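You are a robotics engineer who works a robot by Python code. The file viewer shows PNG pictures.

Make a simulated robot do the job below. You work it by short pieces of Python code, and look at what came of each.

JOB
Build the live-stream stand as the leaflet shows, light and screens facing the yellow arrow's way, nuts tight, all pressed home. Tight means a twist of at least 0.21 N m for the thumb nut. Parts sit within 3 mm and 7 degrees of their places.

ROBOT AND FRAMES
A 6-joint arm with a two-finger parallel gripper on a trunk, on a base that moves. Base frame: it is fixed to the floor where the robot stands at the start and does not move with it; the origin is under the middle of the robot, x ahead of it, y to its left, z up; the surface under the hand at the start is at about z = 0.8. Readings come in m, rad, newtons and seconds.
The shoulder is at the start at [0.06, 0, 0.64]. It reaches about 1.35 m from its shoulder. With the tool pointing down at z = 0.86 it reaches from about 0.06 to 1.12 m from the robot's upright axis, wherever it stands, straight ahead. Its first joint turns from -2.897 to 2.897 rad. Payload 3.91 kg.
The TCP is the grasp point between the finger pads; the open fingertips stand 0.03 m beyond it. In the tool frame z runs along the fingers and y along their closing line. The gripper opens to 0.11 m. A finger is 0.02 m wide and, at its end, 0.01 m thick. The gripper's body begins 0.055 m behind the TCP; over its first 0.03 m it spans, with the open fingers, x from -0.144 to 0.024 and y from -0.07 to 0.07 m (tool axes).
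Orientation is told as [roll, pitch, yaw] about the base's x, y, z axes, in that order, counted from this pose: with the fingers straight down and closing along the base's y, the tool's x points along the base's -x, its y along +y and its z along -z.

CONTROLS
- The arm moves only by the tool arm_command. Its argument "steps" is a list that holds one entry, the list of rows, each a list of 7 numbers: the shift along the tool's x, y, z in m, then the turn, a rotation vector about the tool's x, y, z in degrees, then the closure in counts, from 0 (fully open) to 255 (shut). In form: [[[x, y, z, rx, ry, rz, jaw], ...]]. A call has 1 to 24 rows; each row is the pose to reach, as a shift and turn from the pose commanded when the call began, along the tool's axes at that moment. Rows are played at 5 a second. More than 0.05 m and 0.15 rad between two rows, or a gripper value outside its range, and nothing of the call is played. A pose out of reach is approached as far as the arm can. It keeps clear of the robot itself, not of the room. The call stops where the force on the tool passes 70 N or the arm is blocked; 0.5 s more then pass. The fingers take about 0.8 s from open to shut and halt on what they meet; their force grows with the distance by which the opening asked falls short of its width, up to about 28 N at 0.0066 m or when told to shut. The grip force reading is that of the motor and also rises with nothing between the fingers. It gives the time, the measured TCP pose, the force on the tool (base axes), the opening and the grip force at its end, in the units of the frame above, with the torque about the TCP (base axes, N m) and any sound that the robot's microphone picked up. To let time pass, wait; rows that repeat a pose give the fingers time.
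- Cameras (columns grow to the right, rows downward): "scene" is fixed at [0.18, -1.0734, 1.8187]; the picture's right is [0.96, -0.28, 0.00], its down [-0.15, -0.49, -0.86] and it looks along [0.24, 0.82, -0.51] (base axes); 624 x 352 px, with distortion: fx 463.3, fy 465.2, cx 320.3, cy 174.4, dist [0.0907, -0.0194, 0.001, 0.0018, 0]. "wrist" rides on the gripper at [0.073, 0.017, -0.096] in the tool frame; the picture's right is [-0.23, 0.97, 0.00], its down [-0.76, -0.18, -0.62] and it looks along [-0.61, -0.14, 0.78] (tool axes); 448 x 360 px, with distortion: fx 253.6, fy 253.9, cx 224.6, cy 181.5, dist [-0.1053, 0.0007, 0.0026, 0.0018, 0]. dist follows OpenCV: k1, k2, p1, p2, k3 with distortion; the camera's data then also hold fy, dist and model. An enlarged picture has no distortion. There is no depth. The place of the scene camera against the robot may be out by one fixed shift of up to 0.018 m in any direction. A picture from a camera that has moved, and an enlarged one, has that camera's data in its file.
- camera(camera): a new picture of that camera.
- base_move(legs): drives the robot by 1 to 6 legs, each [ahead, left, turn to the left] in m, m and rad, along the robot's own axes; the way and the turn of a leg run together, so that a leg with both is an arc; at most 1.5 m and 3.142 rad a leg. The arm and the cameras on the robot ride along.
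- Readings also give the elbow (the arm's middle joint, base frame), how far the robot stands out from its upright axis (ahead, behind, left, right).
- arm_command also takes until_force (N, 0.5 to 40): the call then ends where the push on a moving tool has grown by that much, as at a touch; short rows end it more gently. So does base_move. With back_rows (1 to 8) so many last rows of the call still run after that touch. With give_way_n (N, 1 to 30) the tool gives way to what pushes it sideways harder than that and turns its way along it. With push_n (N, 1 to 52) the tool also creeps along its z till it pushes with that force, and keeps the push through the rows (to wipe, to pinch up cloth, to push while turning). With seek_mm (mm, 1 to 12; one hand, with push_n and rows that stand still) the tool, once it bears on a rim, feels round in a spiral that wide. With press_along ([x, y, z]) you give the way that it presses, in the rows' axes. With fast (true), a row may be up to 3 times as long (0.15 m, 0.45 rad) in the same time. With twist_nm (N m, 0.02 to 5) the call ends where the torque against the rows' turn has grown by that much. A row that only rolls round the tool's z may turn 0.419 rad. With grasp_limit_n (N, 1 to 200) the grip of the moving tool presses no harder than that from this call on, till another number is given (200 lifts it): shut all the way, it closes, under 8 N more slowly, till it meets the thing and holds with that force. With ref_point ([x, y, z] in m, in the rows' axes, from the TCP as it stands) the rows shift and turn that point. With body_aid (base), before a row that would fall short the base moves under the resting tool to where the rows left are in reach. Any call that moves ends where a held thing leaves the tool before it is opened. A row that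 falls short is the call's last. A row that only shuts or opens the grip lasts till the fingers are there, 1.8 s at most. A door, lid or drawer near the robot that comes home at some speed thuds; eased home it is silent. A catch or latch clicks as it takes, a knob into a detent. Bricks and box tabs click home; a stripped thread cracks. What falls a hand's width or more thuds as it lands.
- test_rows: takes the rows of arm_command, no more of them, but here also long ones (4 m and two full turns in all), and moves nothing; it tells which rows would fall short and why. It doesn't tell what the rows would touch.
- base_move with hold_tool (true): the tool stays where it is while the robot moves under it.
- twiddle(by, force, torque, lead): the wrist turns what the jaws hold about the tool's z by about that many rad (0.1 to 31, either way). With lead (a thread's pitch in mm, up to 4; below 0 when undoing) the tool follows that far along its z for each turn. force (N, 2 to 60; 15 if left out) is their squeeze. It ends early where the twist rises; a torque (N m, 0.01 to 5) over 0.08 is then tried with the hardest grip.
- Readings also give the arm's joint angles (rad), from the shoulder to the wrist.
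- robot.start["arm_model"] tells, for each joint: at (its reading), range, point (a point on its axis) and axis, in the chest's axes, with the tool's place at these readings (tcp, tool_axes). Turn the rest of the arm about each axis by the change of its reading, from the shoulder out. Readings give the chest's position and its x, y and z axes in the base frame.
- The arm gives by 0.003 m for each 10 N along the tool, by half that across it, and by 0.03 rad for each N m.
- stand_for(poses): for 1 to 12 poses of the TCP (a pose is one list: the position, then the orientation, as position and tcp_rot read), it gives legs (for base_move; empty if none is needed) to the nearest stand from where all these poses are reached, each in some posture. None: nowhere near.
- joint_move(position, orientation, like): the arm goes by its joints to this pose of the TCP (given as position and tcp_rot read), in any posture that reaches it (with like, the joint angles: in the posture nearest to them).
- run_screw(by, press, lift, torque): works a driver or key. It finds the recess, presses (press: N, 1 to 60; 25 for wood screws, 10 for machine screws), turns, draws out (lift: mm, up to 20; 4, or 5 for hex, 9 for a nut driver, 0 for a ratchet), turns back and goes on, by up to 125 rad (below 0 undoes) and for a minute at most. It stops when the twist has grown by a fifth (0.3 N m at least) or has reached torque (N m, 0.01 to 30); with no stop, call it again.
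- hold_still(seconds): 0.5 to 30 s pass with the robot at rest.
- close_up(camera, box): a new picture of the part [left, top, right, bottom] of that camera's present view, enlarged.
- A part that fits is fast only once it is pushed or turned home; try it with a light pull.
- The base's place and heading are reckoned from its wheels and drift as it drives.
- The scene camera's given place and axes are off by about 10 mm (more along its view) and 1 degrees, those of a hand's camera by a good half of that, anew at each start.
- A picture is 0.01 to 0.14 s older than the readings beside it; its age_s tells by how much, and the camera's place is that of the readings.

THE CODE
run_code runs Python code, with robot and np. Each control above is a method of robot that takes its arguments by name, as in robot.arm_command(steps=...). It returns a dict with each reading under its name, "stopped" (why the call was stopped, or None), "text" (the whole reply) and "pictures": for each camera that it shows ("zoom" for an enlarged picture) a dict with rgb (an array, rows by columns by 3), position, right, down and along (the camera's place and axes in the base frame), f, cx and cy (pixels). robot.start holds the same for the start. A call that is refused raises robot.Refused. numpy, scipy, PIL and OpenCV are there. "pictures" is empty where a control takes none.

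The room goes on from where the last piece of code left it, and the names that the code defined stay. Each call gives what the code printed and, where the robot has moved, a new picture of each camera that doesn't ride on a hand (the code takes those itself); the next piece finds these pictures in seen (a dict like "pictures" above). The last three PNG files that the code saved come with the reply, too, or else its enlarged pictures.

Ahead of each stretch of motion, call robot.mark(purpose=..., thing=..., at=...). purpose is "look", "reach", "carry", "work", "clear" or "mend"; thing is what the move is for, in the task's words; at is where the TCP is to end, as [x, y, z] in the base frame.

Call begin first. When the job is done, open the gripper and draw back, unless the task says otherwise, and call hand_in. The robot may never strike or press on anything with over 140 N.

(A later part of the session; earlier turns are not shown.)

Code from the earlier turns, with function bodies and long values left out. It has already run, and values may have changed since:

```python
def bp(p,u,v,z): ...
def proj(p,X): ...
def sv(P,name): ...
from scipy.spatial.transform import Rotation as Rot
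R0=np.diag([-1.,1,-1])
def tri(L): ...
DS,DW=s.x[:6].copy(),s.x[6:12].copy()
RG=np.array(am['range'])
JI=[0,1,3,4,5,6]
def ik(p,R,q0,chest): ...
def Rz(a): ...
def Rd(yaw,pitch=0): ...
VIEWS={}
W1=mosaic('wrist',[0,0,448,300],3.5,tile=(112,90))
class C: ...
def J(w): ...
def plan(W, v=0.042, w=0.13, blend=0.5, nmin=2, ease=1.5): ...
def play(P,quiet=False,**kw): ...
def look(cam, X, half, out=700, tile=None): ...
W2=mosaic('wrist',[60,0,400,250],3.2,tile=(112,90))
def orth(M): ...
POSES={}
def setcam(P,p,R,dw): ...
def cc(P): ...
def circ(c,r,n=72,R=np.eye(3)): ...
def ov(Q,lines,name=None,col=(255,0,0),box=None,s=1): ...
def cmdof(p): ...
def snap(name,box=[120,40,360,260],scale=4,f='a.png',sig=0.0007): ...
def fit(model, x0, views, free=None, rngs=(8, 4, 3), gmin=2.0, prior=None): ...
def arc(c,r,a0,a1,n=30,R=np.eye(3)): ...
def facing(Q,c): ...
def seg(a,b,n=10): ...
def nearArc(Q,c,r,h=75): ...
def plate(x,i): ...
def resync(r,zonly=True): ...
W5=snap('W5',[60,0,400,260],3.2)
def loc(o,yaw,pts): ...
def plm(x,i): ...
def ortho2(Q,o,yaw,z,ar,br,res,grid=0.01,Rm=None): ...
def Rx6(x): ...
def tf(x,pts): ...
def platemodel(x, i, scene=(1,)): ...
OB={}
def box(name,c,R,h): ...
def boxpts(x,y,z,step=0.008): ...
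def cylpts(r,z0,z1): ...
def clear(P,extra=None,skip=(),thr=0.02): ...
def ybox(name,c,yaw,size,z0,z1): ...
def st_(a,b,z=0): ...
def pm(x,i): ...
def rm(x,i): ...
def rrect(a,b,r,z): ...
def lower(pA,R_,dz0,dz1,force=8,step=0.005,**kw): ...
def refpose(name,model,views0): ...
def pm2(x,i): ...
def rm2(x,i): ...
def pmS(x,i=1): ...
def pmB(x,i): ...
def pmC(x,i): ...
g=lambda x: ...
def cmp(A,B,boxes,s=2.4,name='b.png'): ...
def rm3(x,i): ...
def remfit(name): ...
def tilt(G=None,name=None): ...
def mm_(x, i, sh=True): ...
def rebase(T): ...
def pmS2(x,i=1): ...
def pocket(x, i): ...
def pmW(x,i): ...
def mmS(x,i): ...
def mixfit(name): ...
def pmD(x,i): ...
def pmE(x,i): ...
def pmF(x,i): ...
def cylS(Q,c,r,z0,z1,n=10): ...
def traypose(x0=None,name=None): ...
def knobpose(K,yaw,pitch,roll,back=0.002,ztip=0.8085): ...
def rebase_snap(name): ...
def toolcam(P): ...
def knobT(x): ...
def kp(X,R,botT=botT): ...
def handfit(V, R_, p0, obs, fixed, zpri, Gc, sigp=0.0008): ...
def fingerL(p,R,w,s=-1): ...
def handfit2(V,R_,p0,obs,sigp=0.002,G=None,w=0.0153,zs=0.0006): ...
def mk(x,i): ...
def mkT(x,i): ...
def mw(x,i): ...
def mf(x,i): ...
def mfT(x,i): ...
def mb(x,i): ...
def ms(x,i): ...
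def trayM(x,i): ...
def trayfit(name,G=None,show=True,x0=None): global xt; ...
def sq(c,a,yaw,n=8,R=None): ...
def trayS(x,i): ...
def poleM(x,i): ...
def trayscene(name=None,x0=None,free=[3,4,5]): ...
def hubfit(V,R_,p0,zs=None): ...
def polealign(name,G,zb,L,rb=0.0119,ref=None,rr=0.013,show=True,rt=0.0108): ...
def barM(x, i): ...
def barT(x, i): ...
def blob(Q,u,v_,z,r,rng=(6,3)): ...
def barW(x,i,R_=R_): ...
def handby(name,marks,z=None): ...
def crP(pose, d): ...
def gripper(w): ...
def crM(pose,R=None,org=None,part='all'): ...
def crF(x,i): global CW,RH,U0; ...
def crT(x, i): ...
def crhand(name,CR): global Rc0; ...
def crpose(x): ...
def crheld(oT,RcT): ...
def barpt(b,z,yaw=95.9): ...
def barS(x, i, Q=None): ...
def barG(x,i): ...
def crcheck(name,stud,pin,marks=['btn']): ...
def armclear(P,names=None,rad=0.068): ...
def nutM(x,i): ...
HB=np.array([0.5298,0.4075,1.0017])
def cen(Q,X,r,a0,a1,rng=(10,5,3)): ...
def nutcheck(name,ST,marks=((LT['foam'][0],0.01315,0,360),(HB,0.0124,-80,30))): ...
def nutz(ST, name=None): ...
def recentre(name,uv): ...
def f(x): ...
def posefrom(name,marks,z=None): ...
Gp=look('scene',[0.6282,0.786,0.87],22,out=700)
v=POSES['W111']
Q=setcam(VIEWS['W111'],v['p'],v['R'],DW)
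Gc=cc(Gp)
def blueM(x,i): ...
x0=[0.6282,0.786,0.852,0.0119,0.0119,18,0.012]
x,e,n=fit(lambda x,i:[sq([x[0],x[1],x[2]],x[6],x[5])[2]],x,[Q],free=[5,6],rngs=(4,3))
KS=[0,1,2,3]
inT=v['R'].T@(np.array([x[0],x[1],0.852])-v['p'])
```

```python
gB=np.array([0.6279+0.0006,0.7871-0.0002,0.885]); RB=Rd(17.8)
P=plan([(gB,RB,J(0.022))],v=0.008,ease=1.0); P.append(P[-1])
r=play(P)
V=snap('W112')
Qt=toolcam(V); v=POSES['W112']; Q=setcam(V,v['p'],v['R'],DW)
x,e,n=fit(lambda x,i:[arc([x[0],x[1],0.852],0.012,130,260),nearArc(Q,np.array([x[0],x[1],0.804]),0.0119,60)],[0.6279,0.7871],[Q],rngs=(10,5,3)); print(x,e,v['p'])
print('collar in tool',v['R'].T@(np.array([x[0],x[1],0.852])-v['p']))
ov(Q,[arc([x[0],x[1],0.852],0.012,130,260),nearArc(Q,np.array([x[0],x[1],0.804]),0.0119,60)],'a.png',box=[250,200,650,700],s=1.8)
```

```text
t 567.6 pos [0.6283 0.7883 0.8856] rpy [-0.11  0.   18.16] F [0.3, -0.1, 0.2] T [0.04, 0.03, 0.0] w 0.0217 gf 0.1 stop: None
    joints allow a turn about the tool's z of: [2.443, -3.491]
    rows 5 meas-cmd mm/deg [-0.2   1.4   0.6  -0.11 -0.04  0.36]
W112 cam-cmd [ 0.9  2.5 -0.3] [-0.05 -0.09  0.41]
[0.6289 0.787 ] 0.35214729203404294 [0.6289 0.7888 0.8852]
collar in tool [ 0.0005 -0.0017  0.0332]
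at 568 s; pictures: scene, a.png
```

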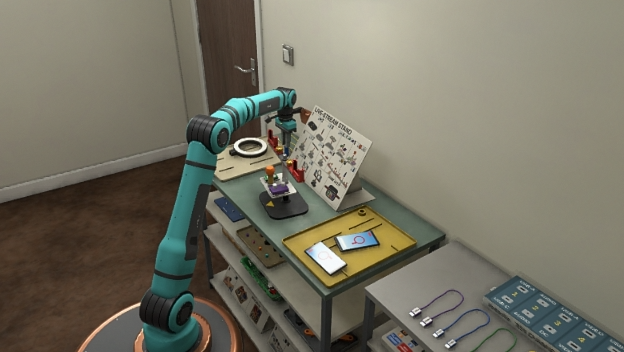

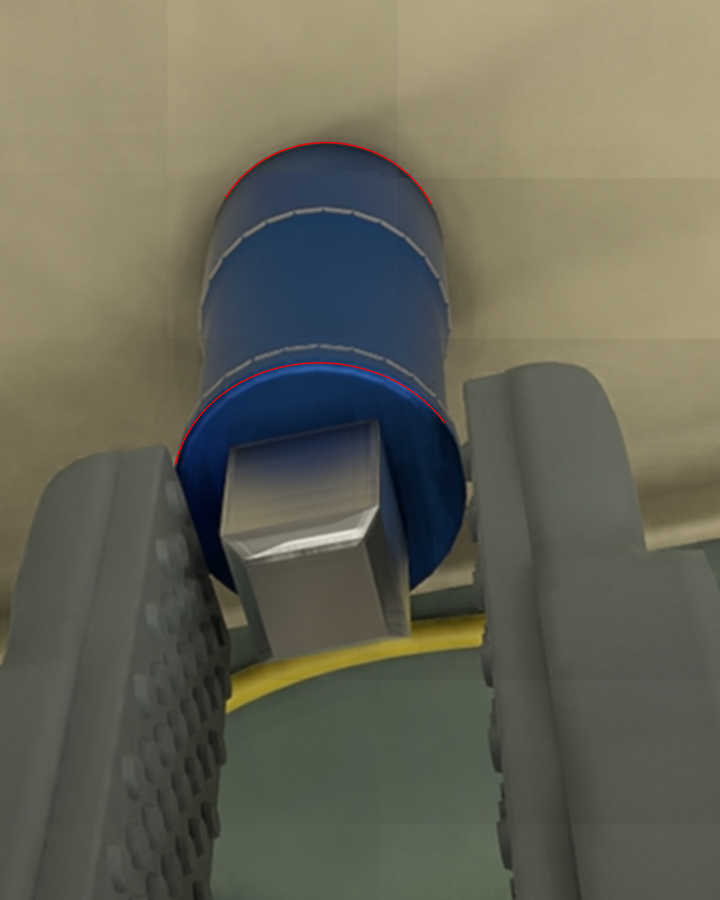

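```python
g2=C.p+RB@np.array([0.0004,-0.0012,0.0003])
r=play([(g2,RB,J(0.017)),(g2,RB,255)],grasp_limit_n=200)
V=snap('W113')
```

```text
t 568.3 pos [0.6283 0.7873 0.8852] rpy [-0.06  0.   18.16] F [0.5, 0.0, 1.4] T [0.0, -0.02, 0.0] w 0.0108 gf 28.2 stop: None
    joints allow a turn about the tool's z of: [2.443, -3.491]
    rows 2 meas-cmd mm/deg [-0.19  1.66  0.5  -0.05 -0.02  0.36]
W113 cam-cmd [0.6 2.  0.7] [-0.12  0.    0.29]
at 568 s; pictures: scene, a.png
```

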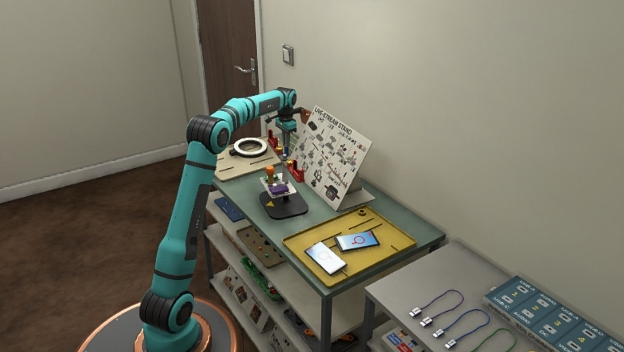

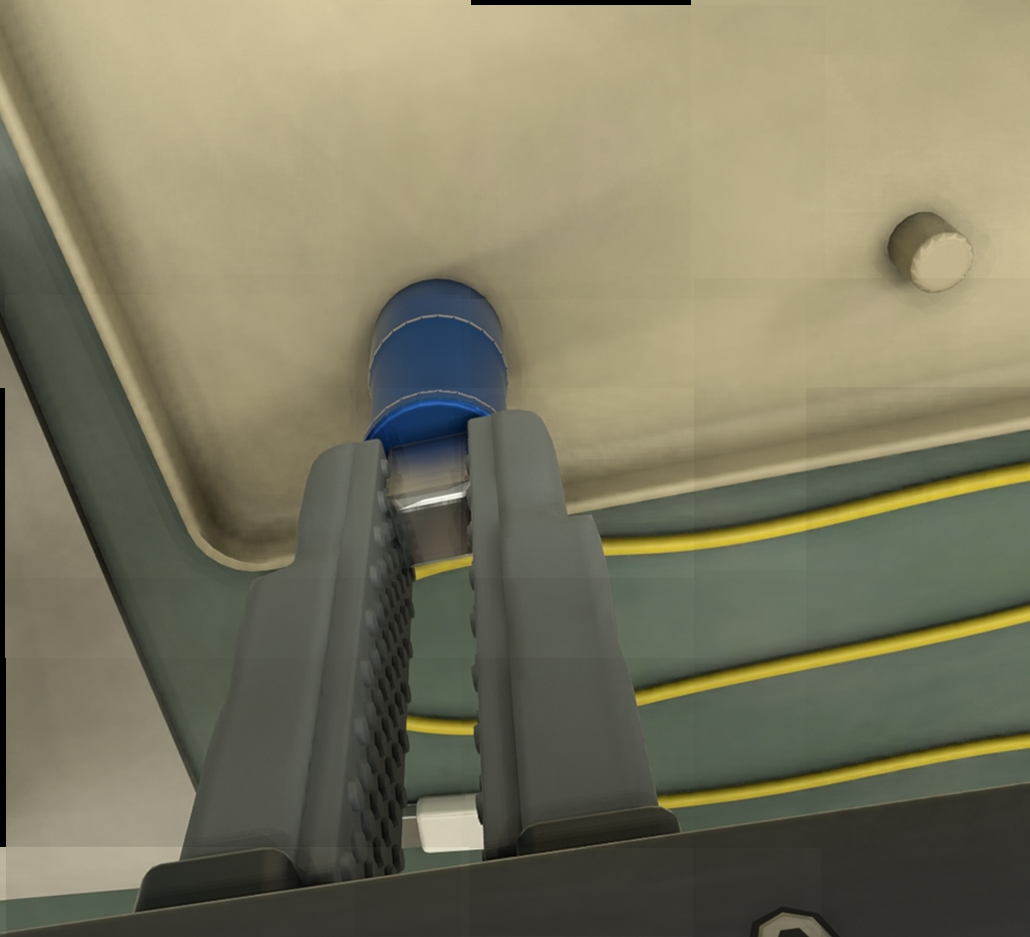

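```python
OB.pop('blue',None)
footT=np.array([0,-0.0002,0.8852-0.804]); heldB=cylpts(0.012,0.033,0.0812)
RS=Rd(5.9); hv=np.array([0.5298,0.4075,1.0235])-RS@footT
p0=C.p.copy()
P1=plan([(p0+[0,0,0.022],RB,255)],v=0.008,ease=1.0)
sv_=(C.p.copy(),C.R.copy(),C.jaw); C.p=P1[-1][0]
P2=plan([(p0+[0,0,0.07],RB,None),([0.605,0.74,1.12],Rd(16),None),([0.555,0.56,1.165],Rd(10),None),([hv[0],hv[1]+0.004,1.15],RS,None),(hv,RS,None)],v=0.04,blend=0.35)
C.p=sv_[0]
P=P1[:-1]+P2+[P2[-1]]
clear(P,extra={'w':0.011,'held':heldB}); armclear(P); print([np.round(p[0],3).tolist() for p in P])
```

```text
rows 21 clear: {'held-table': (3, 0), 'held-grey': (8, 19), 'held-studs': (13, 19)}
   end q [-0.49 -0.08  1.6  -0.    1.62  0.39] max step 0.08 err 0.0000 margin 0.23
arm: {'crL': (34, 0)}
[[0.628, 0.786, 0.889], [0.628, 0.786, 0.896], [0.628, 0.786, 0.903], [0.628, 0.786, 0.92], [0.628, 0.784, 0.956], [0.623, 0.775, 0.994], [0.618, 0.764, 1.031], [0.612, 0.754, 1.069], [0.607, 0.743, 1.106], [0.598, 0.716, 1.126], [0.588, 0.679, 1.135], [0.578, 0.643, 1.144], [0.568, 0.606, 1.154], [0.558, 0.569, 1.162], [0.55, 0.531, 1.162], [0.543, 0.492, 1.158], [0.537, 0.453, 1.154], [0.531, 0.418, 1.146], [0.53, 0.409, 1.117], [0.53, 0.408, 1.105], [0.53, 0.408, 1.105]]
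at 568 s; pictures: none, as the robot has not moved
```

```python
robot.mark(purpose='carry',thing='blue pole',at=[0.5298,0.4075,1.083])
r=play(P)
V=snap('W114',f='c.png')
G=look('scene',[0.5298,0.4075,1.035],26,out=800)
ph,x=polealign('W114',G,1.0235,0.048,ref=HB,rr=0.0124)
```

```text
t 572.8 pos [0.5306 0.4061 1.1051] rpy [0.34 0.11 6.36] F [0.5, -0.4, -0.7] T [-0.03, 0.01, -0.01] w 0.0108 gf 28.0 stop: None
    joints allow a turn about the tool's z of: [2.618, -3.316]
    rows 21 meas-cmd mm/deg [ 0.82 -1.6   0.4   0.33  0.15  0.46]
W114 cam-cmd [ 2.2 -0.9  0.7] [0.28 0.11 0.39]
hand [0.5309 0.4076 1.1053] ref in scene dx -0.13 foot-ref mm [ 0.8   0.03 21.67] tilt deg [-0.23 -0.4 ] 0.13792241388069437 0.4999999545746979 0.4851680790987909
at 573 s; pictures: scene, c.png, a.png, b.png
```

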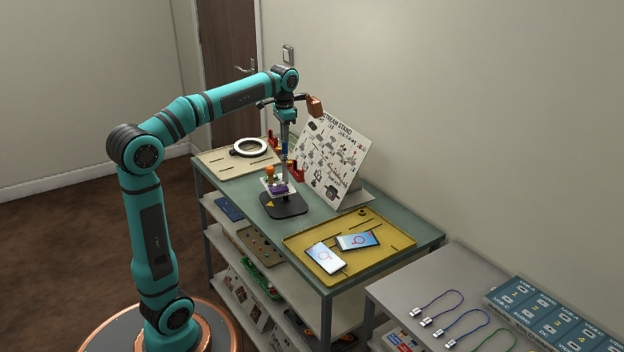

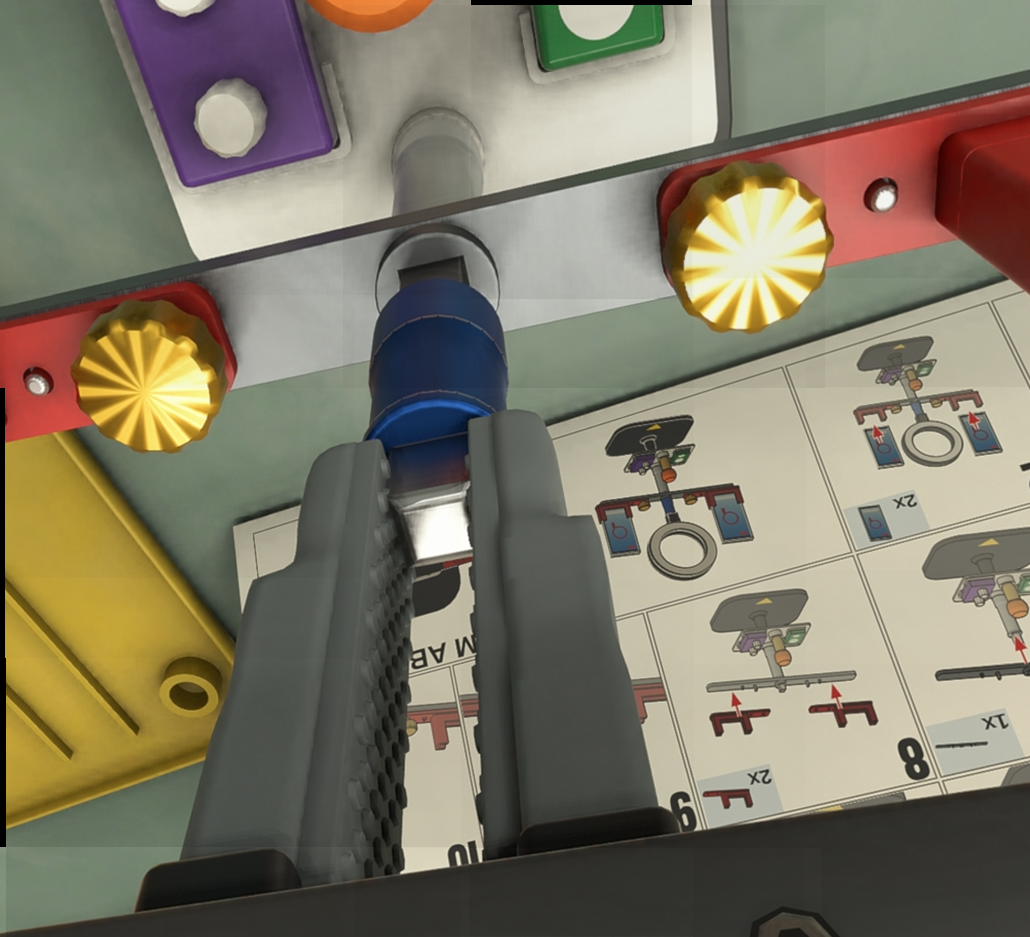

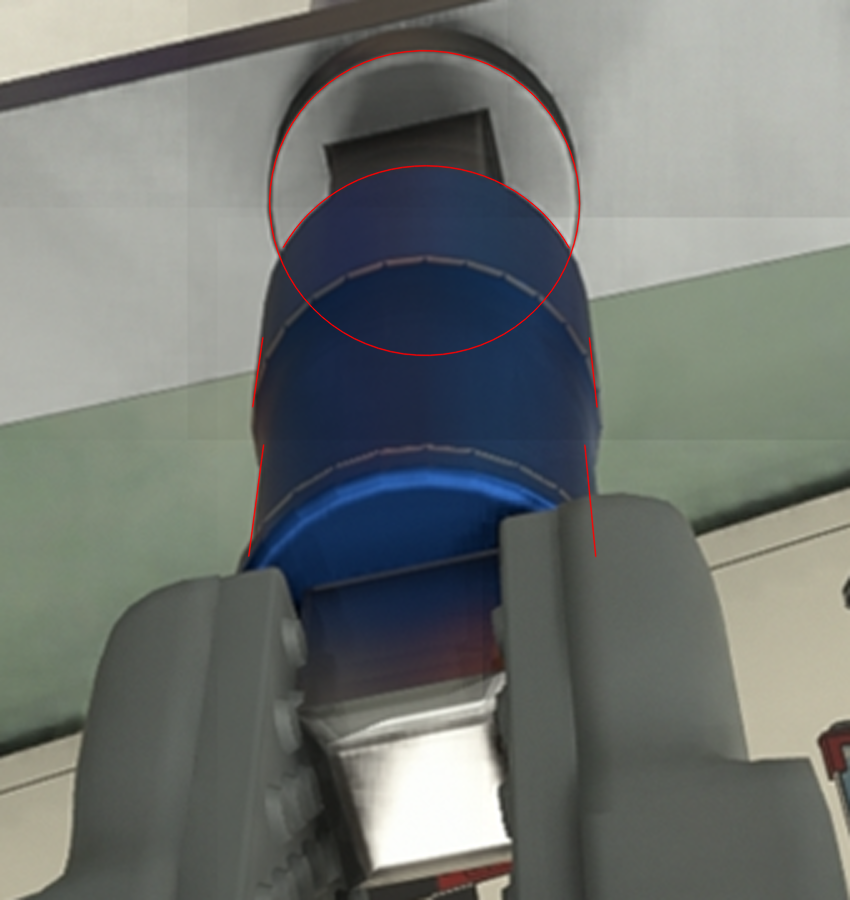

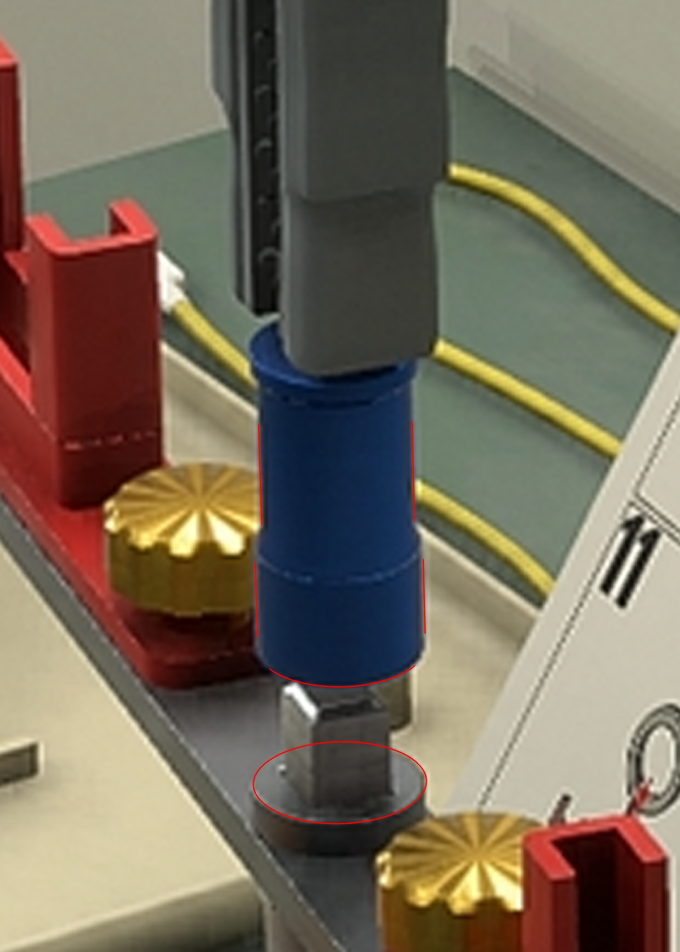

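```python
robot.mark(purpose='work',thing='blue pole',at=[0.5298,0.4075,1.083])
p0=C.p.copy(); c=np.array([-0.0008,0.0,0]); RS2=Rd(5.7)
zs=np.r_[0.002,0.004,0.006,0.008,0.010,0.012,0.014,0.016,0.018,np.arange(0.019,0.0295,0.001)]
P=[(p0+c*min(1,z/0.004)-[0,0,z],RS2,255) for z in zs]
r=play(P,until_force=16)
print(r['text'][-400:])
```

```text
t 577.3 pos [0.5284 0.4069 1.0837] rpy [0.46 0.11 5.79] F [-0.4, 0.0, 1.4] T [0.01, 0.04, 0.0] w 0.0108 gf 27.9 stop: stopped in row 20: the force on the tool changed by as much as was asked; the commanded pose now lies on the row's line, as far along as the tool got
    joints allow a turn about the tool's z of: [2.618, -3.316] | heard: snap | stopped in row 20: the force on the tool changed by as much as was asked; the commanded pose now lies on the row's line, as far along as the tool got
    rows 20 meas-cmd mm/deg [-0.58 -0.8   8.    0.44  0.16  0.09]
l's z of: [2.618, -3.316]
robot x, y, heading: [-0.007, 0.1474, -0.003]
stands out: [0.687, 0.305, 0.316, 0.305]
chest position: [0.0524, 0.1492, 0.6387]
chest axes: [[1.0, -0.0027, -0.0023], [0.0027, 1.0, -0.0007], [0.0023, 0.0007, 1.0]]
heard: snap
stopped in row 20: the force on the tool changed by as much as was asked; the commanded pose now lies on the row's line, as far along as the tool got
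at 577 s; pictures: scene
```

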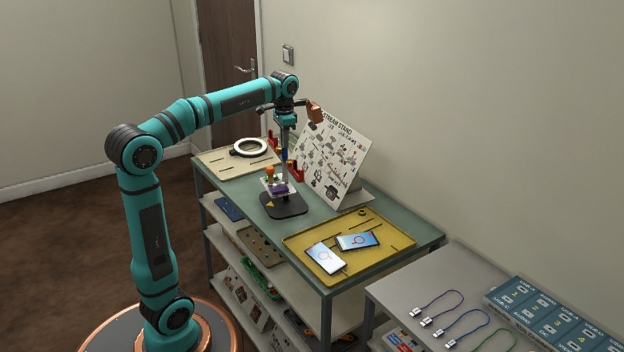

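```python
resync(r,True); print(C.p)
p0=C.p.copy()
r=play([(p0+[0,0,0.0006*k],RS2,255) for k in range(1,7)],until_force=4.0)
G=look('scene',[0.5298,0.4075,1.02],26,out=800); sv(G,'b.png')
V=snap('W115')
```

```text
[0.529  0.4077 1.0835]
t 578.7 pos [0.5283 0.4072 1.0837] rpy [0.34 0.11 5.79] F [0.3, -0.3, 0.5] T [-0.03, -0.05, 0.02] w 0.0108 gf 27.9 stop: stopped in row 5: the force on the tool changed by as much as was asked; the commanded pose now lies on the row's line, as far along as the tool got
    joints allow a turn about the tool's z of: [2.618, -3.316] | stopped in row 5: the force on the tool changed by as much as was asked; the commanded pose now lies on the row's line, as far along as the tool got
    rows 6 meas-cmd mm/deg [-0.68 -0.5  -3.44  0.33  0.15  0.09]
W115 cam-cmd [ 1.  -1.3 -3. ] [0.09 0.07 0.12]
at 579 s; pictures: scene, b.png, a.png
```

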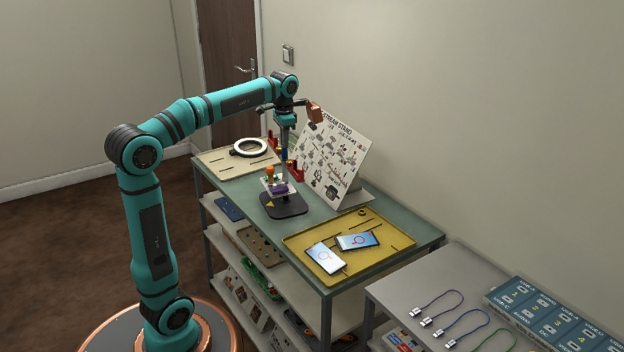

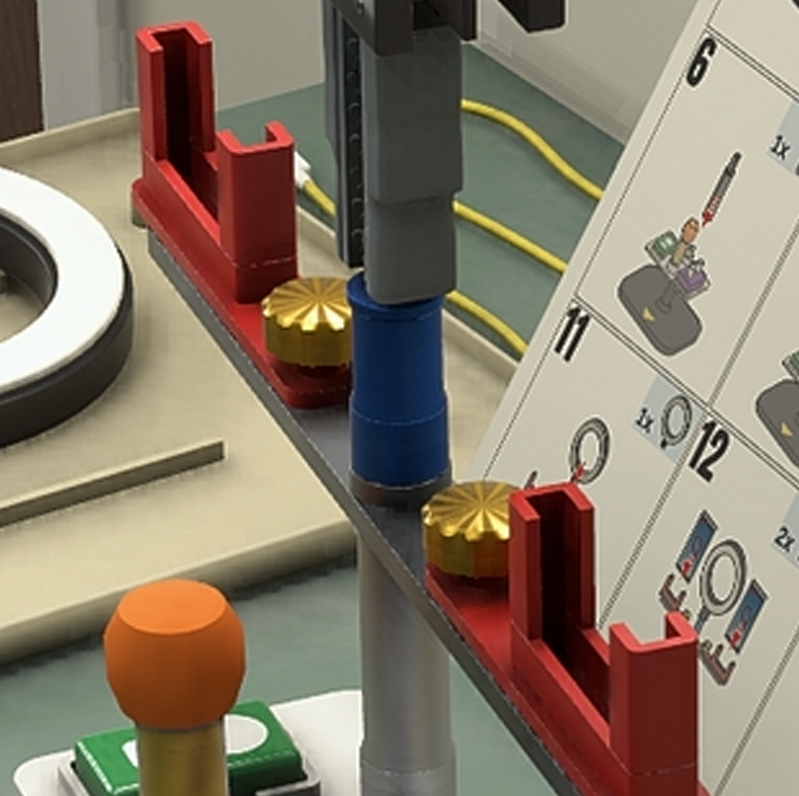

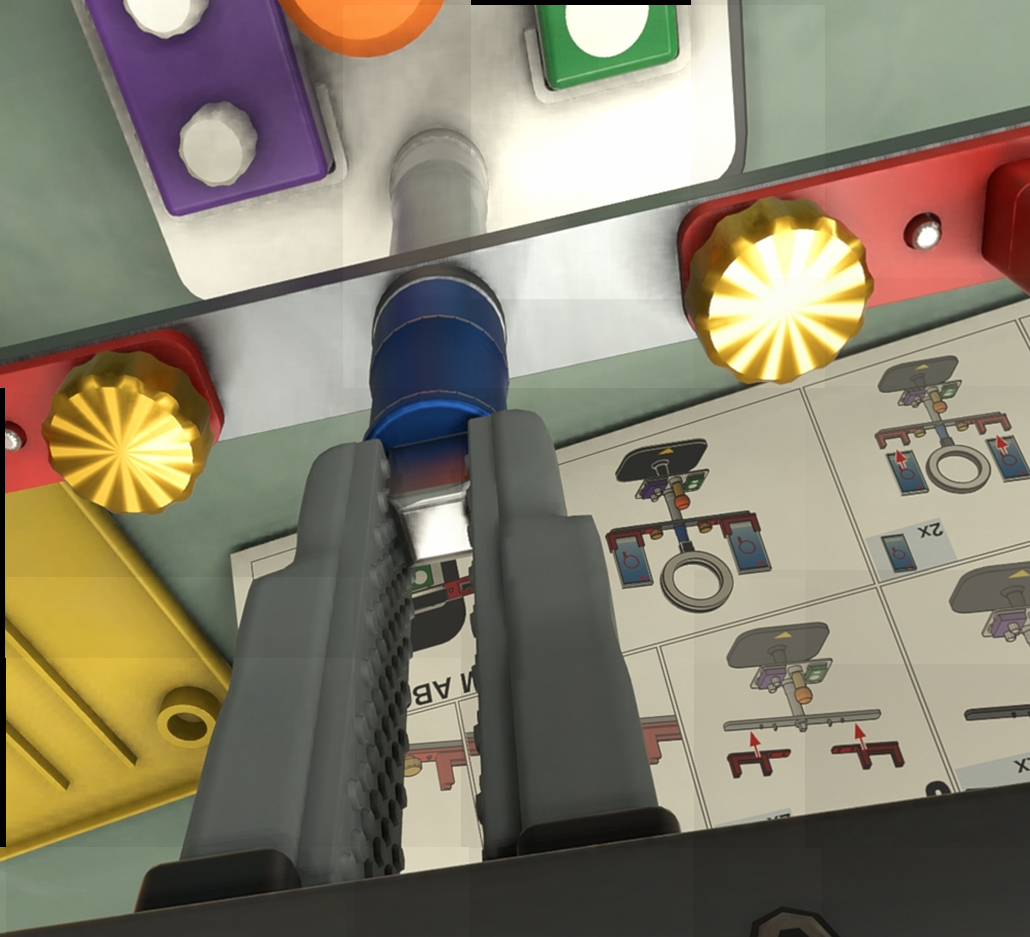

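```python
resync(r,True); print(C.p)
GR=look('scene',[0.45,0.865,0.825],30,out=1000); sv(GR,'a.png'); GRc=cc(GR)
print([k for k in POSES][:12]); print([k for k in VIEWS][:12])
for nm in ('W1','W2','W5','W6'):
    if nm in globals(): print(nm, globals()[nm]['rgb'].shape, globals()[nm]['position'])
```

```text
[0.529  0.4077 1.0838]
['W0', 'W1', 'W2', 'W4', 'W5', 'W7', 'W8', 'W10', 'W14', 'W24', 'W30', 'W33']
['W3', 'W4', 'W5', 'W6', 'W7', 'W8', 'W9', 'W10', 'W11', 'W12', 'W13', 'W14']
W1 (1319, 2028, 3) [0.2331 0.6723 1.2099]
W2 (910, 1265, 3) [0.499  0.9434 1.0573]
W5 (945, 1265, 3) [0.3525 0.8656 0.9807]
W6 (945, 1265, 3) [0.3511 0.8637 0.9407]
at 579 s; pictures: a.png
```

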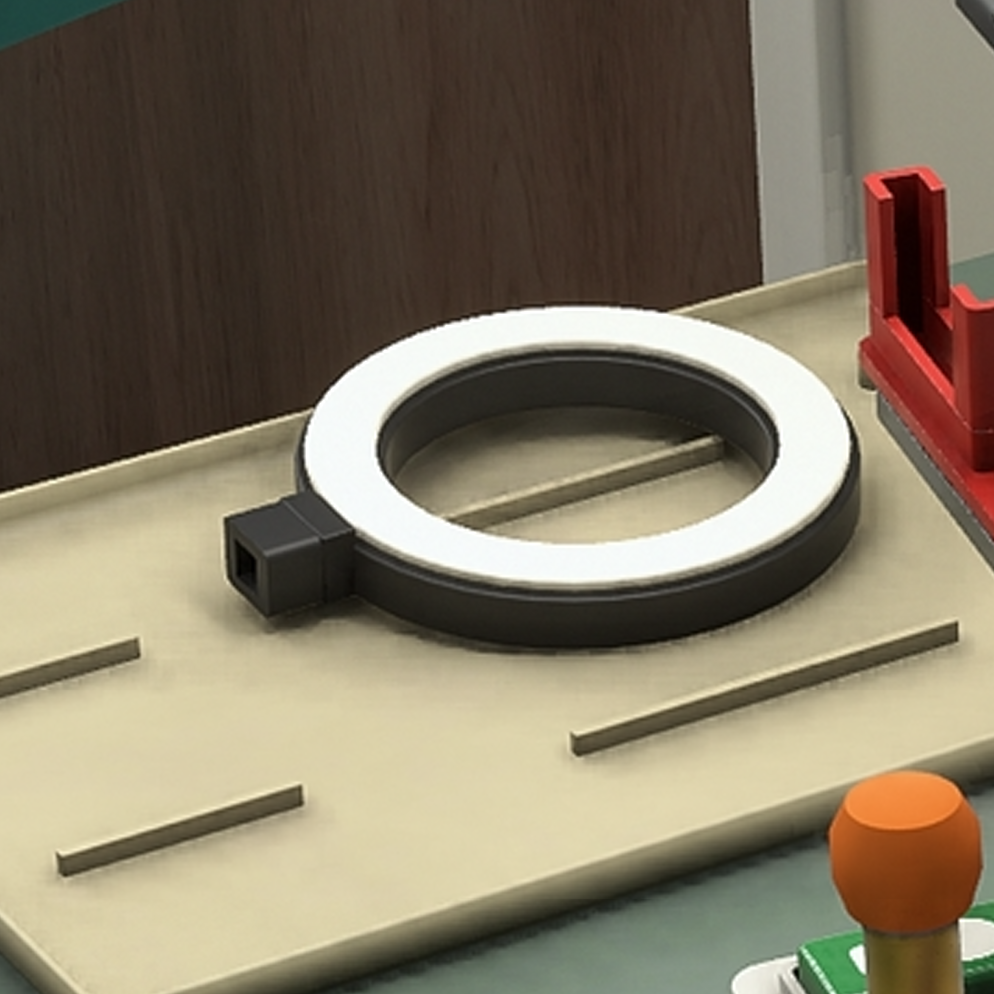

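```python
sv(W1,'a.png'); sv(W2,'b.png'); sv(W5,'c.png'); print(POSES['W1']['p'],POSES['W2']['p'],POSES['W5']['p'])
```

```text
[0.3055 0.6542 1.114 ] [0.5729 0.9494 0.961 ] [0.3572 0.7903 0.8845]
at 579 s; pictures: b.png, c.png
```

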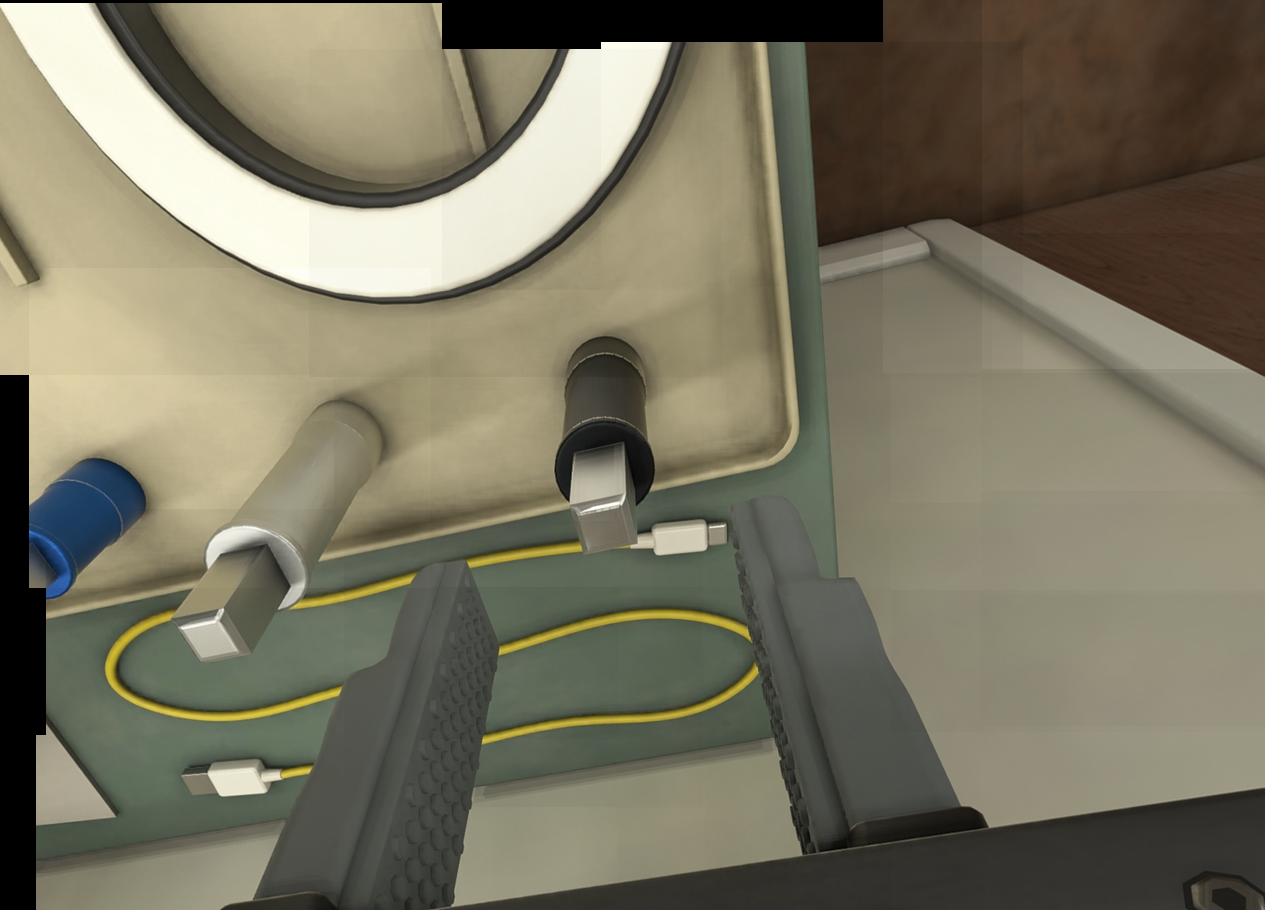

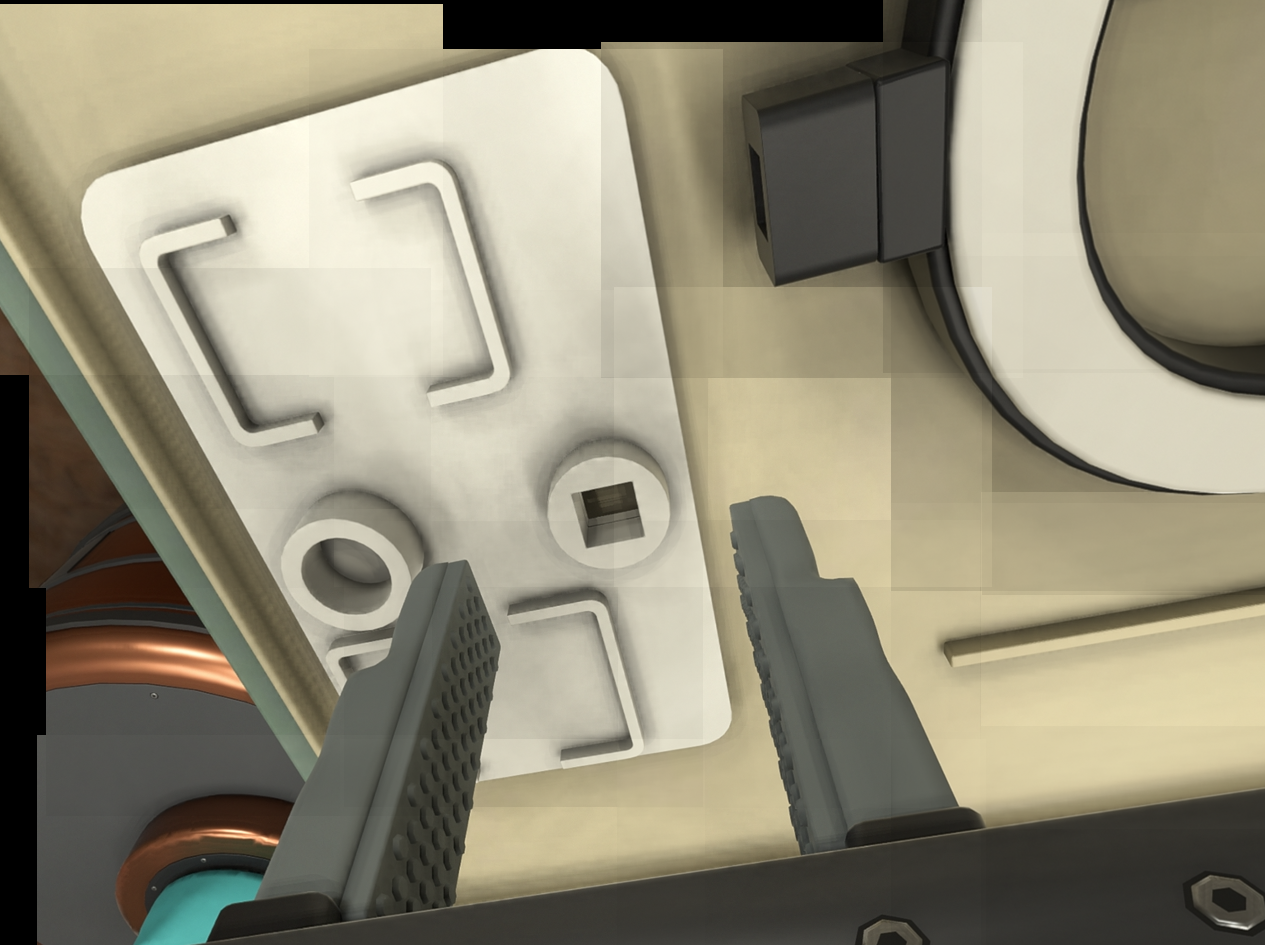

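```python
Q5=setcam(W5,POSES['W5']['p'],POSES['W5']['R'],DW); Q2=setcam(W2,POSES['W2']['p'],POSES['W2']['R'],DW)
print(POSES['W5'].keys())
for a,b in (((224,518),(758,107)),((263,556),(777,285)),((310,491),(946,64)),((355,530),(941,246))):
    X=tri([(GRc,*a),(Q5,*b)]); print(np.round(X,4),np.round(proj(GRc,X)[0]-a,1),np.round(proj(Q5,X)[0]-b,1))
for a in ((270,617),(226,577)): print(bp(GRc,*a,0.8086))
for a in ((224,518),(263,556),(310,491),(355,530)): print(bp(GRc,*a,0.8306))
```

```text
dict_keys(['p', 'R', 'sig', 'cmd', 'm', 'tc', 'camkey', 'fit'])
[0.3735 0.8604 0.8316] [ 0.2 -0.1] [-0.4 -0.1]
[0.3811 0.8363 0.8308] [ 1.9 -0.6] [-3.2 -0.5]
[0.399  0.8678 0.8329] [ 1.4 -0.6] [-3.1 -0.1]
[0.4073 0.8445 0.8308] [ 0. -0.] [-0. -0.]
[0.3816 0.8418 0.8086]
[0.3733 0.869  0.8086]
[0.3736 0.8622 0.8306]
[0.3806 0.8364 0.8306]
[0.3991 0.872  0.8306]
[0.4074 0.8449 0.8306]
at 579 s; pictures: none, as the robot has not moved
```

```python
OB['blue']=(np.array([0.5298,0.4075,1.034]),Rz(np.radians(5.9)),np.array([0.012,0.012,0.033]))
RR=Rd(17.5); mouth=np.array([0.3773,0.8484,0.8195]); uR=np.array([np.cos(np.radians(17.5)),np.sin(np.radians(17.5)),0])
gR=mouth+0.013*uR; gR[2]=0.8375
p0=C.p.copy(); sv_=(C.p.copy(),C.R.copy(),C.jaw); C.jaw=J(0.03)
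WpR=[(p0+[0,0,0.04],RS2,J(0.03)),([0.47,0.55,1.125],Rd(10),J(0.045)),([0.40,0.82,1.0],RR,None),([gR[0],gR[1],0.93],RR,None),([gR[0],gR[1],0.875],RR,None)]
P=plan(WpR,v=0.042,blend=0.4); clear(P); armclear(P); print([np.round(p[0],3).tolist() for p in P])
# dry run of the carry
ringT=np.vstack([circ([-0.088,0,z],r_,40) for z in (0.008,0.028) for r_ in (0.076,0.053)]+[boxpts((-0.014,0.013),(-0.0125,0.0125),(0.006,0.03),0.005)])
RP=Rd(5.9,-90); mT=np.array([0.013,0,0.018]); hv=np.array([0.5298,0.4075,1.074])-RP@mT; print(hv)
C.p,C.R,C.jaw=gR,RR,255
P2=plan([(gR+[0,0,0.03],RR,None),([0.39,0.80,0.98],Rd(16,-30),None),([0.44,0.64,1.11],Rd(11,-65),None),([0.50,0.45,1.13],Rd(5.9,-88),None),(hv+[0,0,0.025],RP,None),(hv,RP,None)],v=0.04,w=0.12,blend=0.5)
C.p,C.R,C.jaw=sv_
PP=P+plan([(P[-1][0],P[-1][1],None)])[:0]+P2
clear(P2,extra={'w':0.024,'held':ringT},skip=('ring',))
ch=(np.array(C.last['chest position']),np.eye(3)); q=np.array(C.last['joint angles'])
for p,R,j in PP:
    q,e=ik(p,R,q,ch); print(np.round(p,3),np.round(q[JI],2),round(e,4))
print(RG)
armclear(PP)
```

```text
rows 17 clear: {'fingers-ring': (9, 16), 'fingers-blue': (2, 0)}
   end q [-1.12  0.34  1.5   0.    1.3   0.82] max step 0.07 err 0.0000 margin 0.34
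arm: {}
[[0.529, 0.408, 1.098], [0.524, 0.421, 1.122], [0.509, 0.456, 1.124], [0.493, 0.494, 1.125], [0.478, 0.532, 1.124], [0.465, 0.568, 1.116], [0.456, 0.605, 1.1], [0.446, 0.641, 1.083], [0.437, 0.677, 1.066], [0.428, 0.713, 1.05], [0.418, 0.749, 1.033], [0.409, 0.785, 1.016], [0.4, 0.818, 0.996], [0.394, 0.838, 0.962], [0.39, 0.85, 0.924], [0.39, 0.852, 0.888], [0.39, 0.852, 0.875]]
[0.5119 0.4056 1.087 ]
rows 19 clear: {'fingers-table': (16, 0), 'fingers-blue': (9, 18), 'held-table': (16, 0), 'held-blue': (7, 18)}
   end q [-0.74 -0.4   2.27 -1.95  0.7   2.05] max step 0.63 err 0.0000 margin 0.30
[0.529 0.408 1.098] [-0.5  -0.08  1.61 -0.    1.61  0.4 ] 0.0
[0.524 0.421 1.122] [-0.52 -0.07  1.56 -0.    1.66  0.42] 0.0
[0.509 0.456 1.124] [-0.59 -0.06  1.54 -0.    1.66  0.47] 0.0
[0.493 0.494 1.125] [-0.66 -0.04  1.52 -0.    1.66  0.52] 0.0
[0.478 0.532 1.124] [-0.73 -0.02  1.5   0.    1.66  0.57] 0.0
[0.465 0.568 1.116] [-0.79  0.01  1.49  0.    1.65  0.61] 0.0
[0.456 0.605 1.1  ] [-0.85  0.04  1.49  0.    1.62  0.64] 0.0
[0.446 0.641 1.083] [-0.89  0.07  1.48  0.    1.6   0.68] 0.0
[0.437 0.677 1.066] [-0.94  0.11  1.47  0.    1.57  0.7 ] 0.0
[0.428 0.713 1.05 ] [-0.98  0.15  1.45  0.    1.55  0.73] 0.0
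[0.418 0.749 1.033] [-1.02  0.19  1.42  0.    1.53  0.75] 0.0
[0.409 0.785 1.016] [-1.06  0.24  1.39  0.    1.51  0.77] 0.0
[0.4   0.818 0.996] [-1.09  0.28  1.37  0.    1.49  0.79] 0.0
[0.394 0.838 0.962] [-1.11  0.31  1.4   0.    1.44  0.8 ] 0.0
[0.39  0.85  0.924] [-1.12  0.33  1.43  0.    1.38  0.82] 0.0
[0.39  0.852 0.888] [-1.12  0.34  1.48  0.    1.32  0.82] 0.0
[0.39  0.852 0.875] [-1.12  0.34  1.5   0.    1.3   0.82] 0.0
[0.39  0.852 0.85 ] [-1.12  0.35  1.54 -0.    1.25  0.82] 0.0
[0.39  0.846 0.88 ] [-1.13  0.32  1.53 -0.05  1.25  0.84] 0.0
[0.39  0.834 0.906] [-1.15  0.27  1.56 -0.14  1.2   0.9 ] 0.0
[0.39  0.823 0.931] [-1.17  0.22  1.59 -0.25  1.16  0.96] 0.0
[0.39  0.811 0.957] [-1.19  0.17  1.62 -0.36  1.12  1.02] 0.0
[0.392 0.794 0.982] [-1.2   0.12  1.65 -0.48  1.08  1.09] 0.0
[0.4   0.767 1.007] [-1.2   0.07  1.7  -0.6   1.05  1.15] 0.0
[0.41  0.738 1.031] [-1.19  0.01  1.74 -0.72  1.02  1.22] 0.0
[0.419 0.708 1.055] [-1.18 -0.04  1.79 -0.85  1.    1.28] 0.0
[0.428 0.678 1.079] [-1.17 -0.09  1.83 -0.97  0.98  1.35] 0.0
[0.438 0.647 1.102] [-1.15 -0.14  1.87 -1.1   0.95  1.42] 0.0
[0.449 0.612 1.113] [-1.12 -0.19  1.92 -1.21  0.93  1.48] 0.0
[0.461 0.575 1.117] [-1.07 -0.24  1.98 -1.32  0.89  1.55] 0.0
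[0.472 0.537 1.121] [-1.02 -0.28  2.04 -1.44  0.86  1.62] 0.0
[0.484 0.5   1.125] [-0.95 -0.32  2.09 -1.56  0.82  1.71] 0.0
[0.496 0.463 1.127] [-0.88 -0.36  2.14 -1.69  0.78  1.81] 0.0
[0.506 0.427 1.119] [-0.8  -0.39  2.2  -1.82  0.72  1.91] 0.0
[0.511 0.408 1.098] [-0.75 -0.4   2.25 -1.91  0.7   2.01] 0.0
[0.512 0.406 1.087] [-0.74 -0.4   2.27 -1.95  0.7   2.05] 0.0
[[-2.8623  2.8623]
 [-1.4661  2.0595]
 [ 0.      0.    ]
 [ 0.0349  2.5656]
 [-2.8623  2.8623]
 [-2.0071  2.0071]
 [-3.002   3.002 ]]
arm: {}
at 579 s; pictures: none, as the robot has not moved
```

```python
robot.mark(purpose='clear',thing='blue pole',at=[float(p0[0]),float(p0[1]),1.124])
r=play([(p0,RS2,J(0.03))])
robot.mark(purpose='reach',thing='ring light',at=[float(x) for x in gR])
P=plan(WpR,v=0.042,blend=0.4); P.append(P[-1])
r=play(P)
V=snap('W116',box=[80,20,380,280],scale=3.5)
GS=look('scene',[0.5298,0.4075,1.04],22,out=800); sv(GS,'c.png')
GR2=look('scene',[0.42,0.86,0.835],22,out=800); sv(GR2,'b.png')
```

```text
t 579.3 pos [0.5306 0.4071 1.0843] rpy [0.34 0.11 5.79] F [0.4, -0.3, -0.3] T [-0.01, 0.01, -0.01] w 0.03 gf 0.1 stop: None
    mean force: [-0.19, -0.27, -0.07] | joints allow a turn about the tool's z of: [2.618, -3.316]
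    rows 1 meas-cmd mm/deg [ 1.62 -0.6   0.5   0.33  0.15  0.09]
t 583.2 pos [0.3875 0.8523 0.8764] rpy [-0.06 -0.34 17.48] F [-0.6, -0.4, -0.2] T [0.02, -0.02, 0.02] w 0.0449 gf 0.0 stop: None
    joints allow a turn about the tool's z of: [2.094, -3.665]
    rows 18 meas-cmd mm/deg [-2.2  -0.01  1.4   0.05 -0.35 -0.02]
W116 cam-cmd [-0.  -0.3  1.4] [-0.01 -0.32  0.02]
at 583 s; pictures: scene, a.png, c.png, b.png
```

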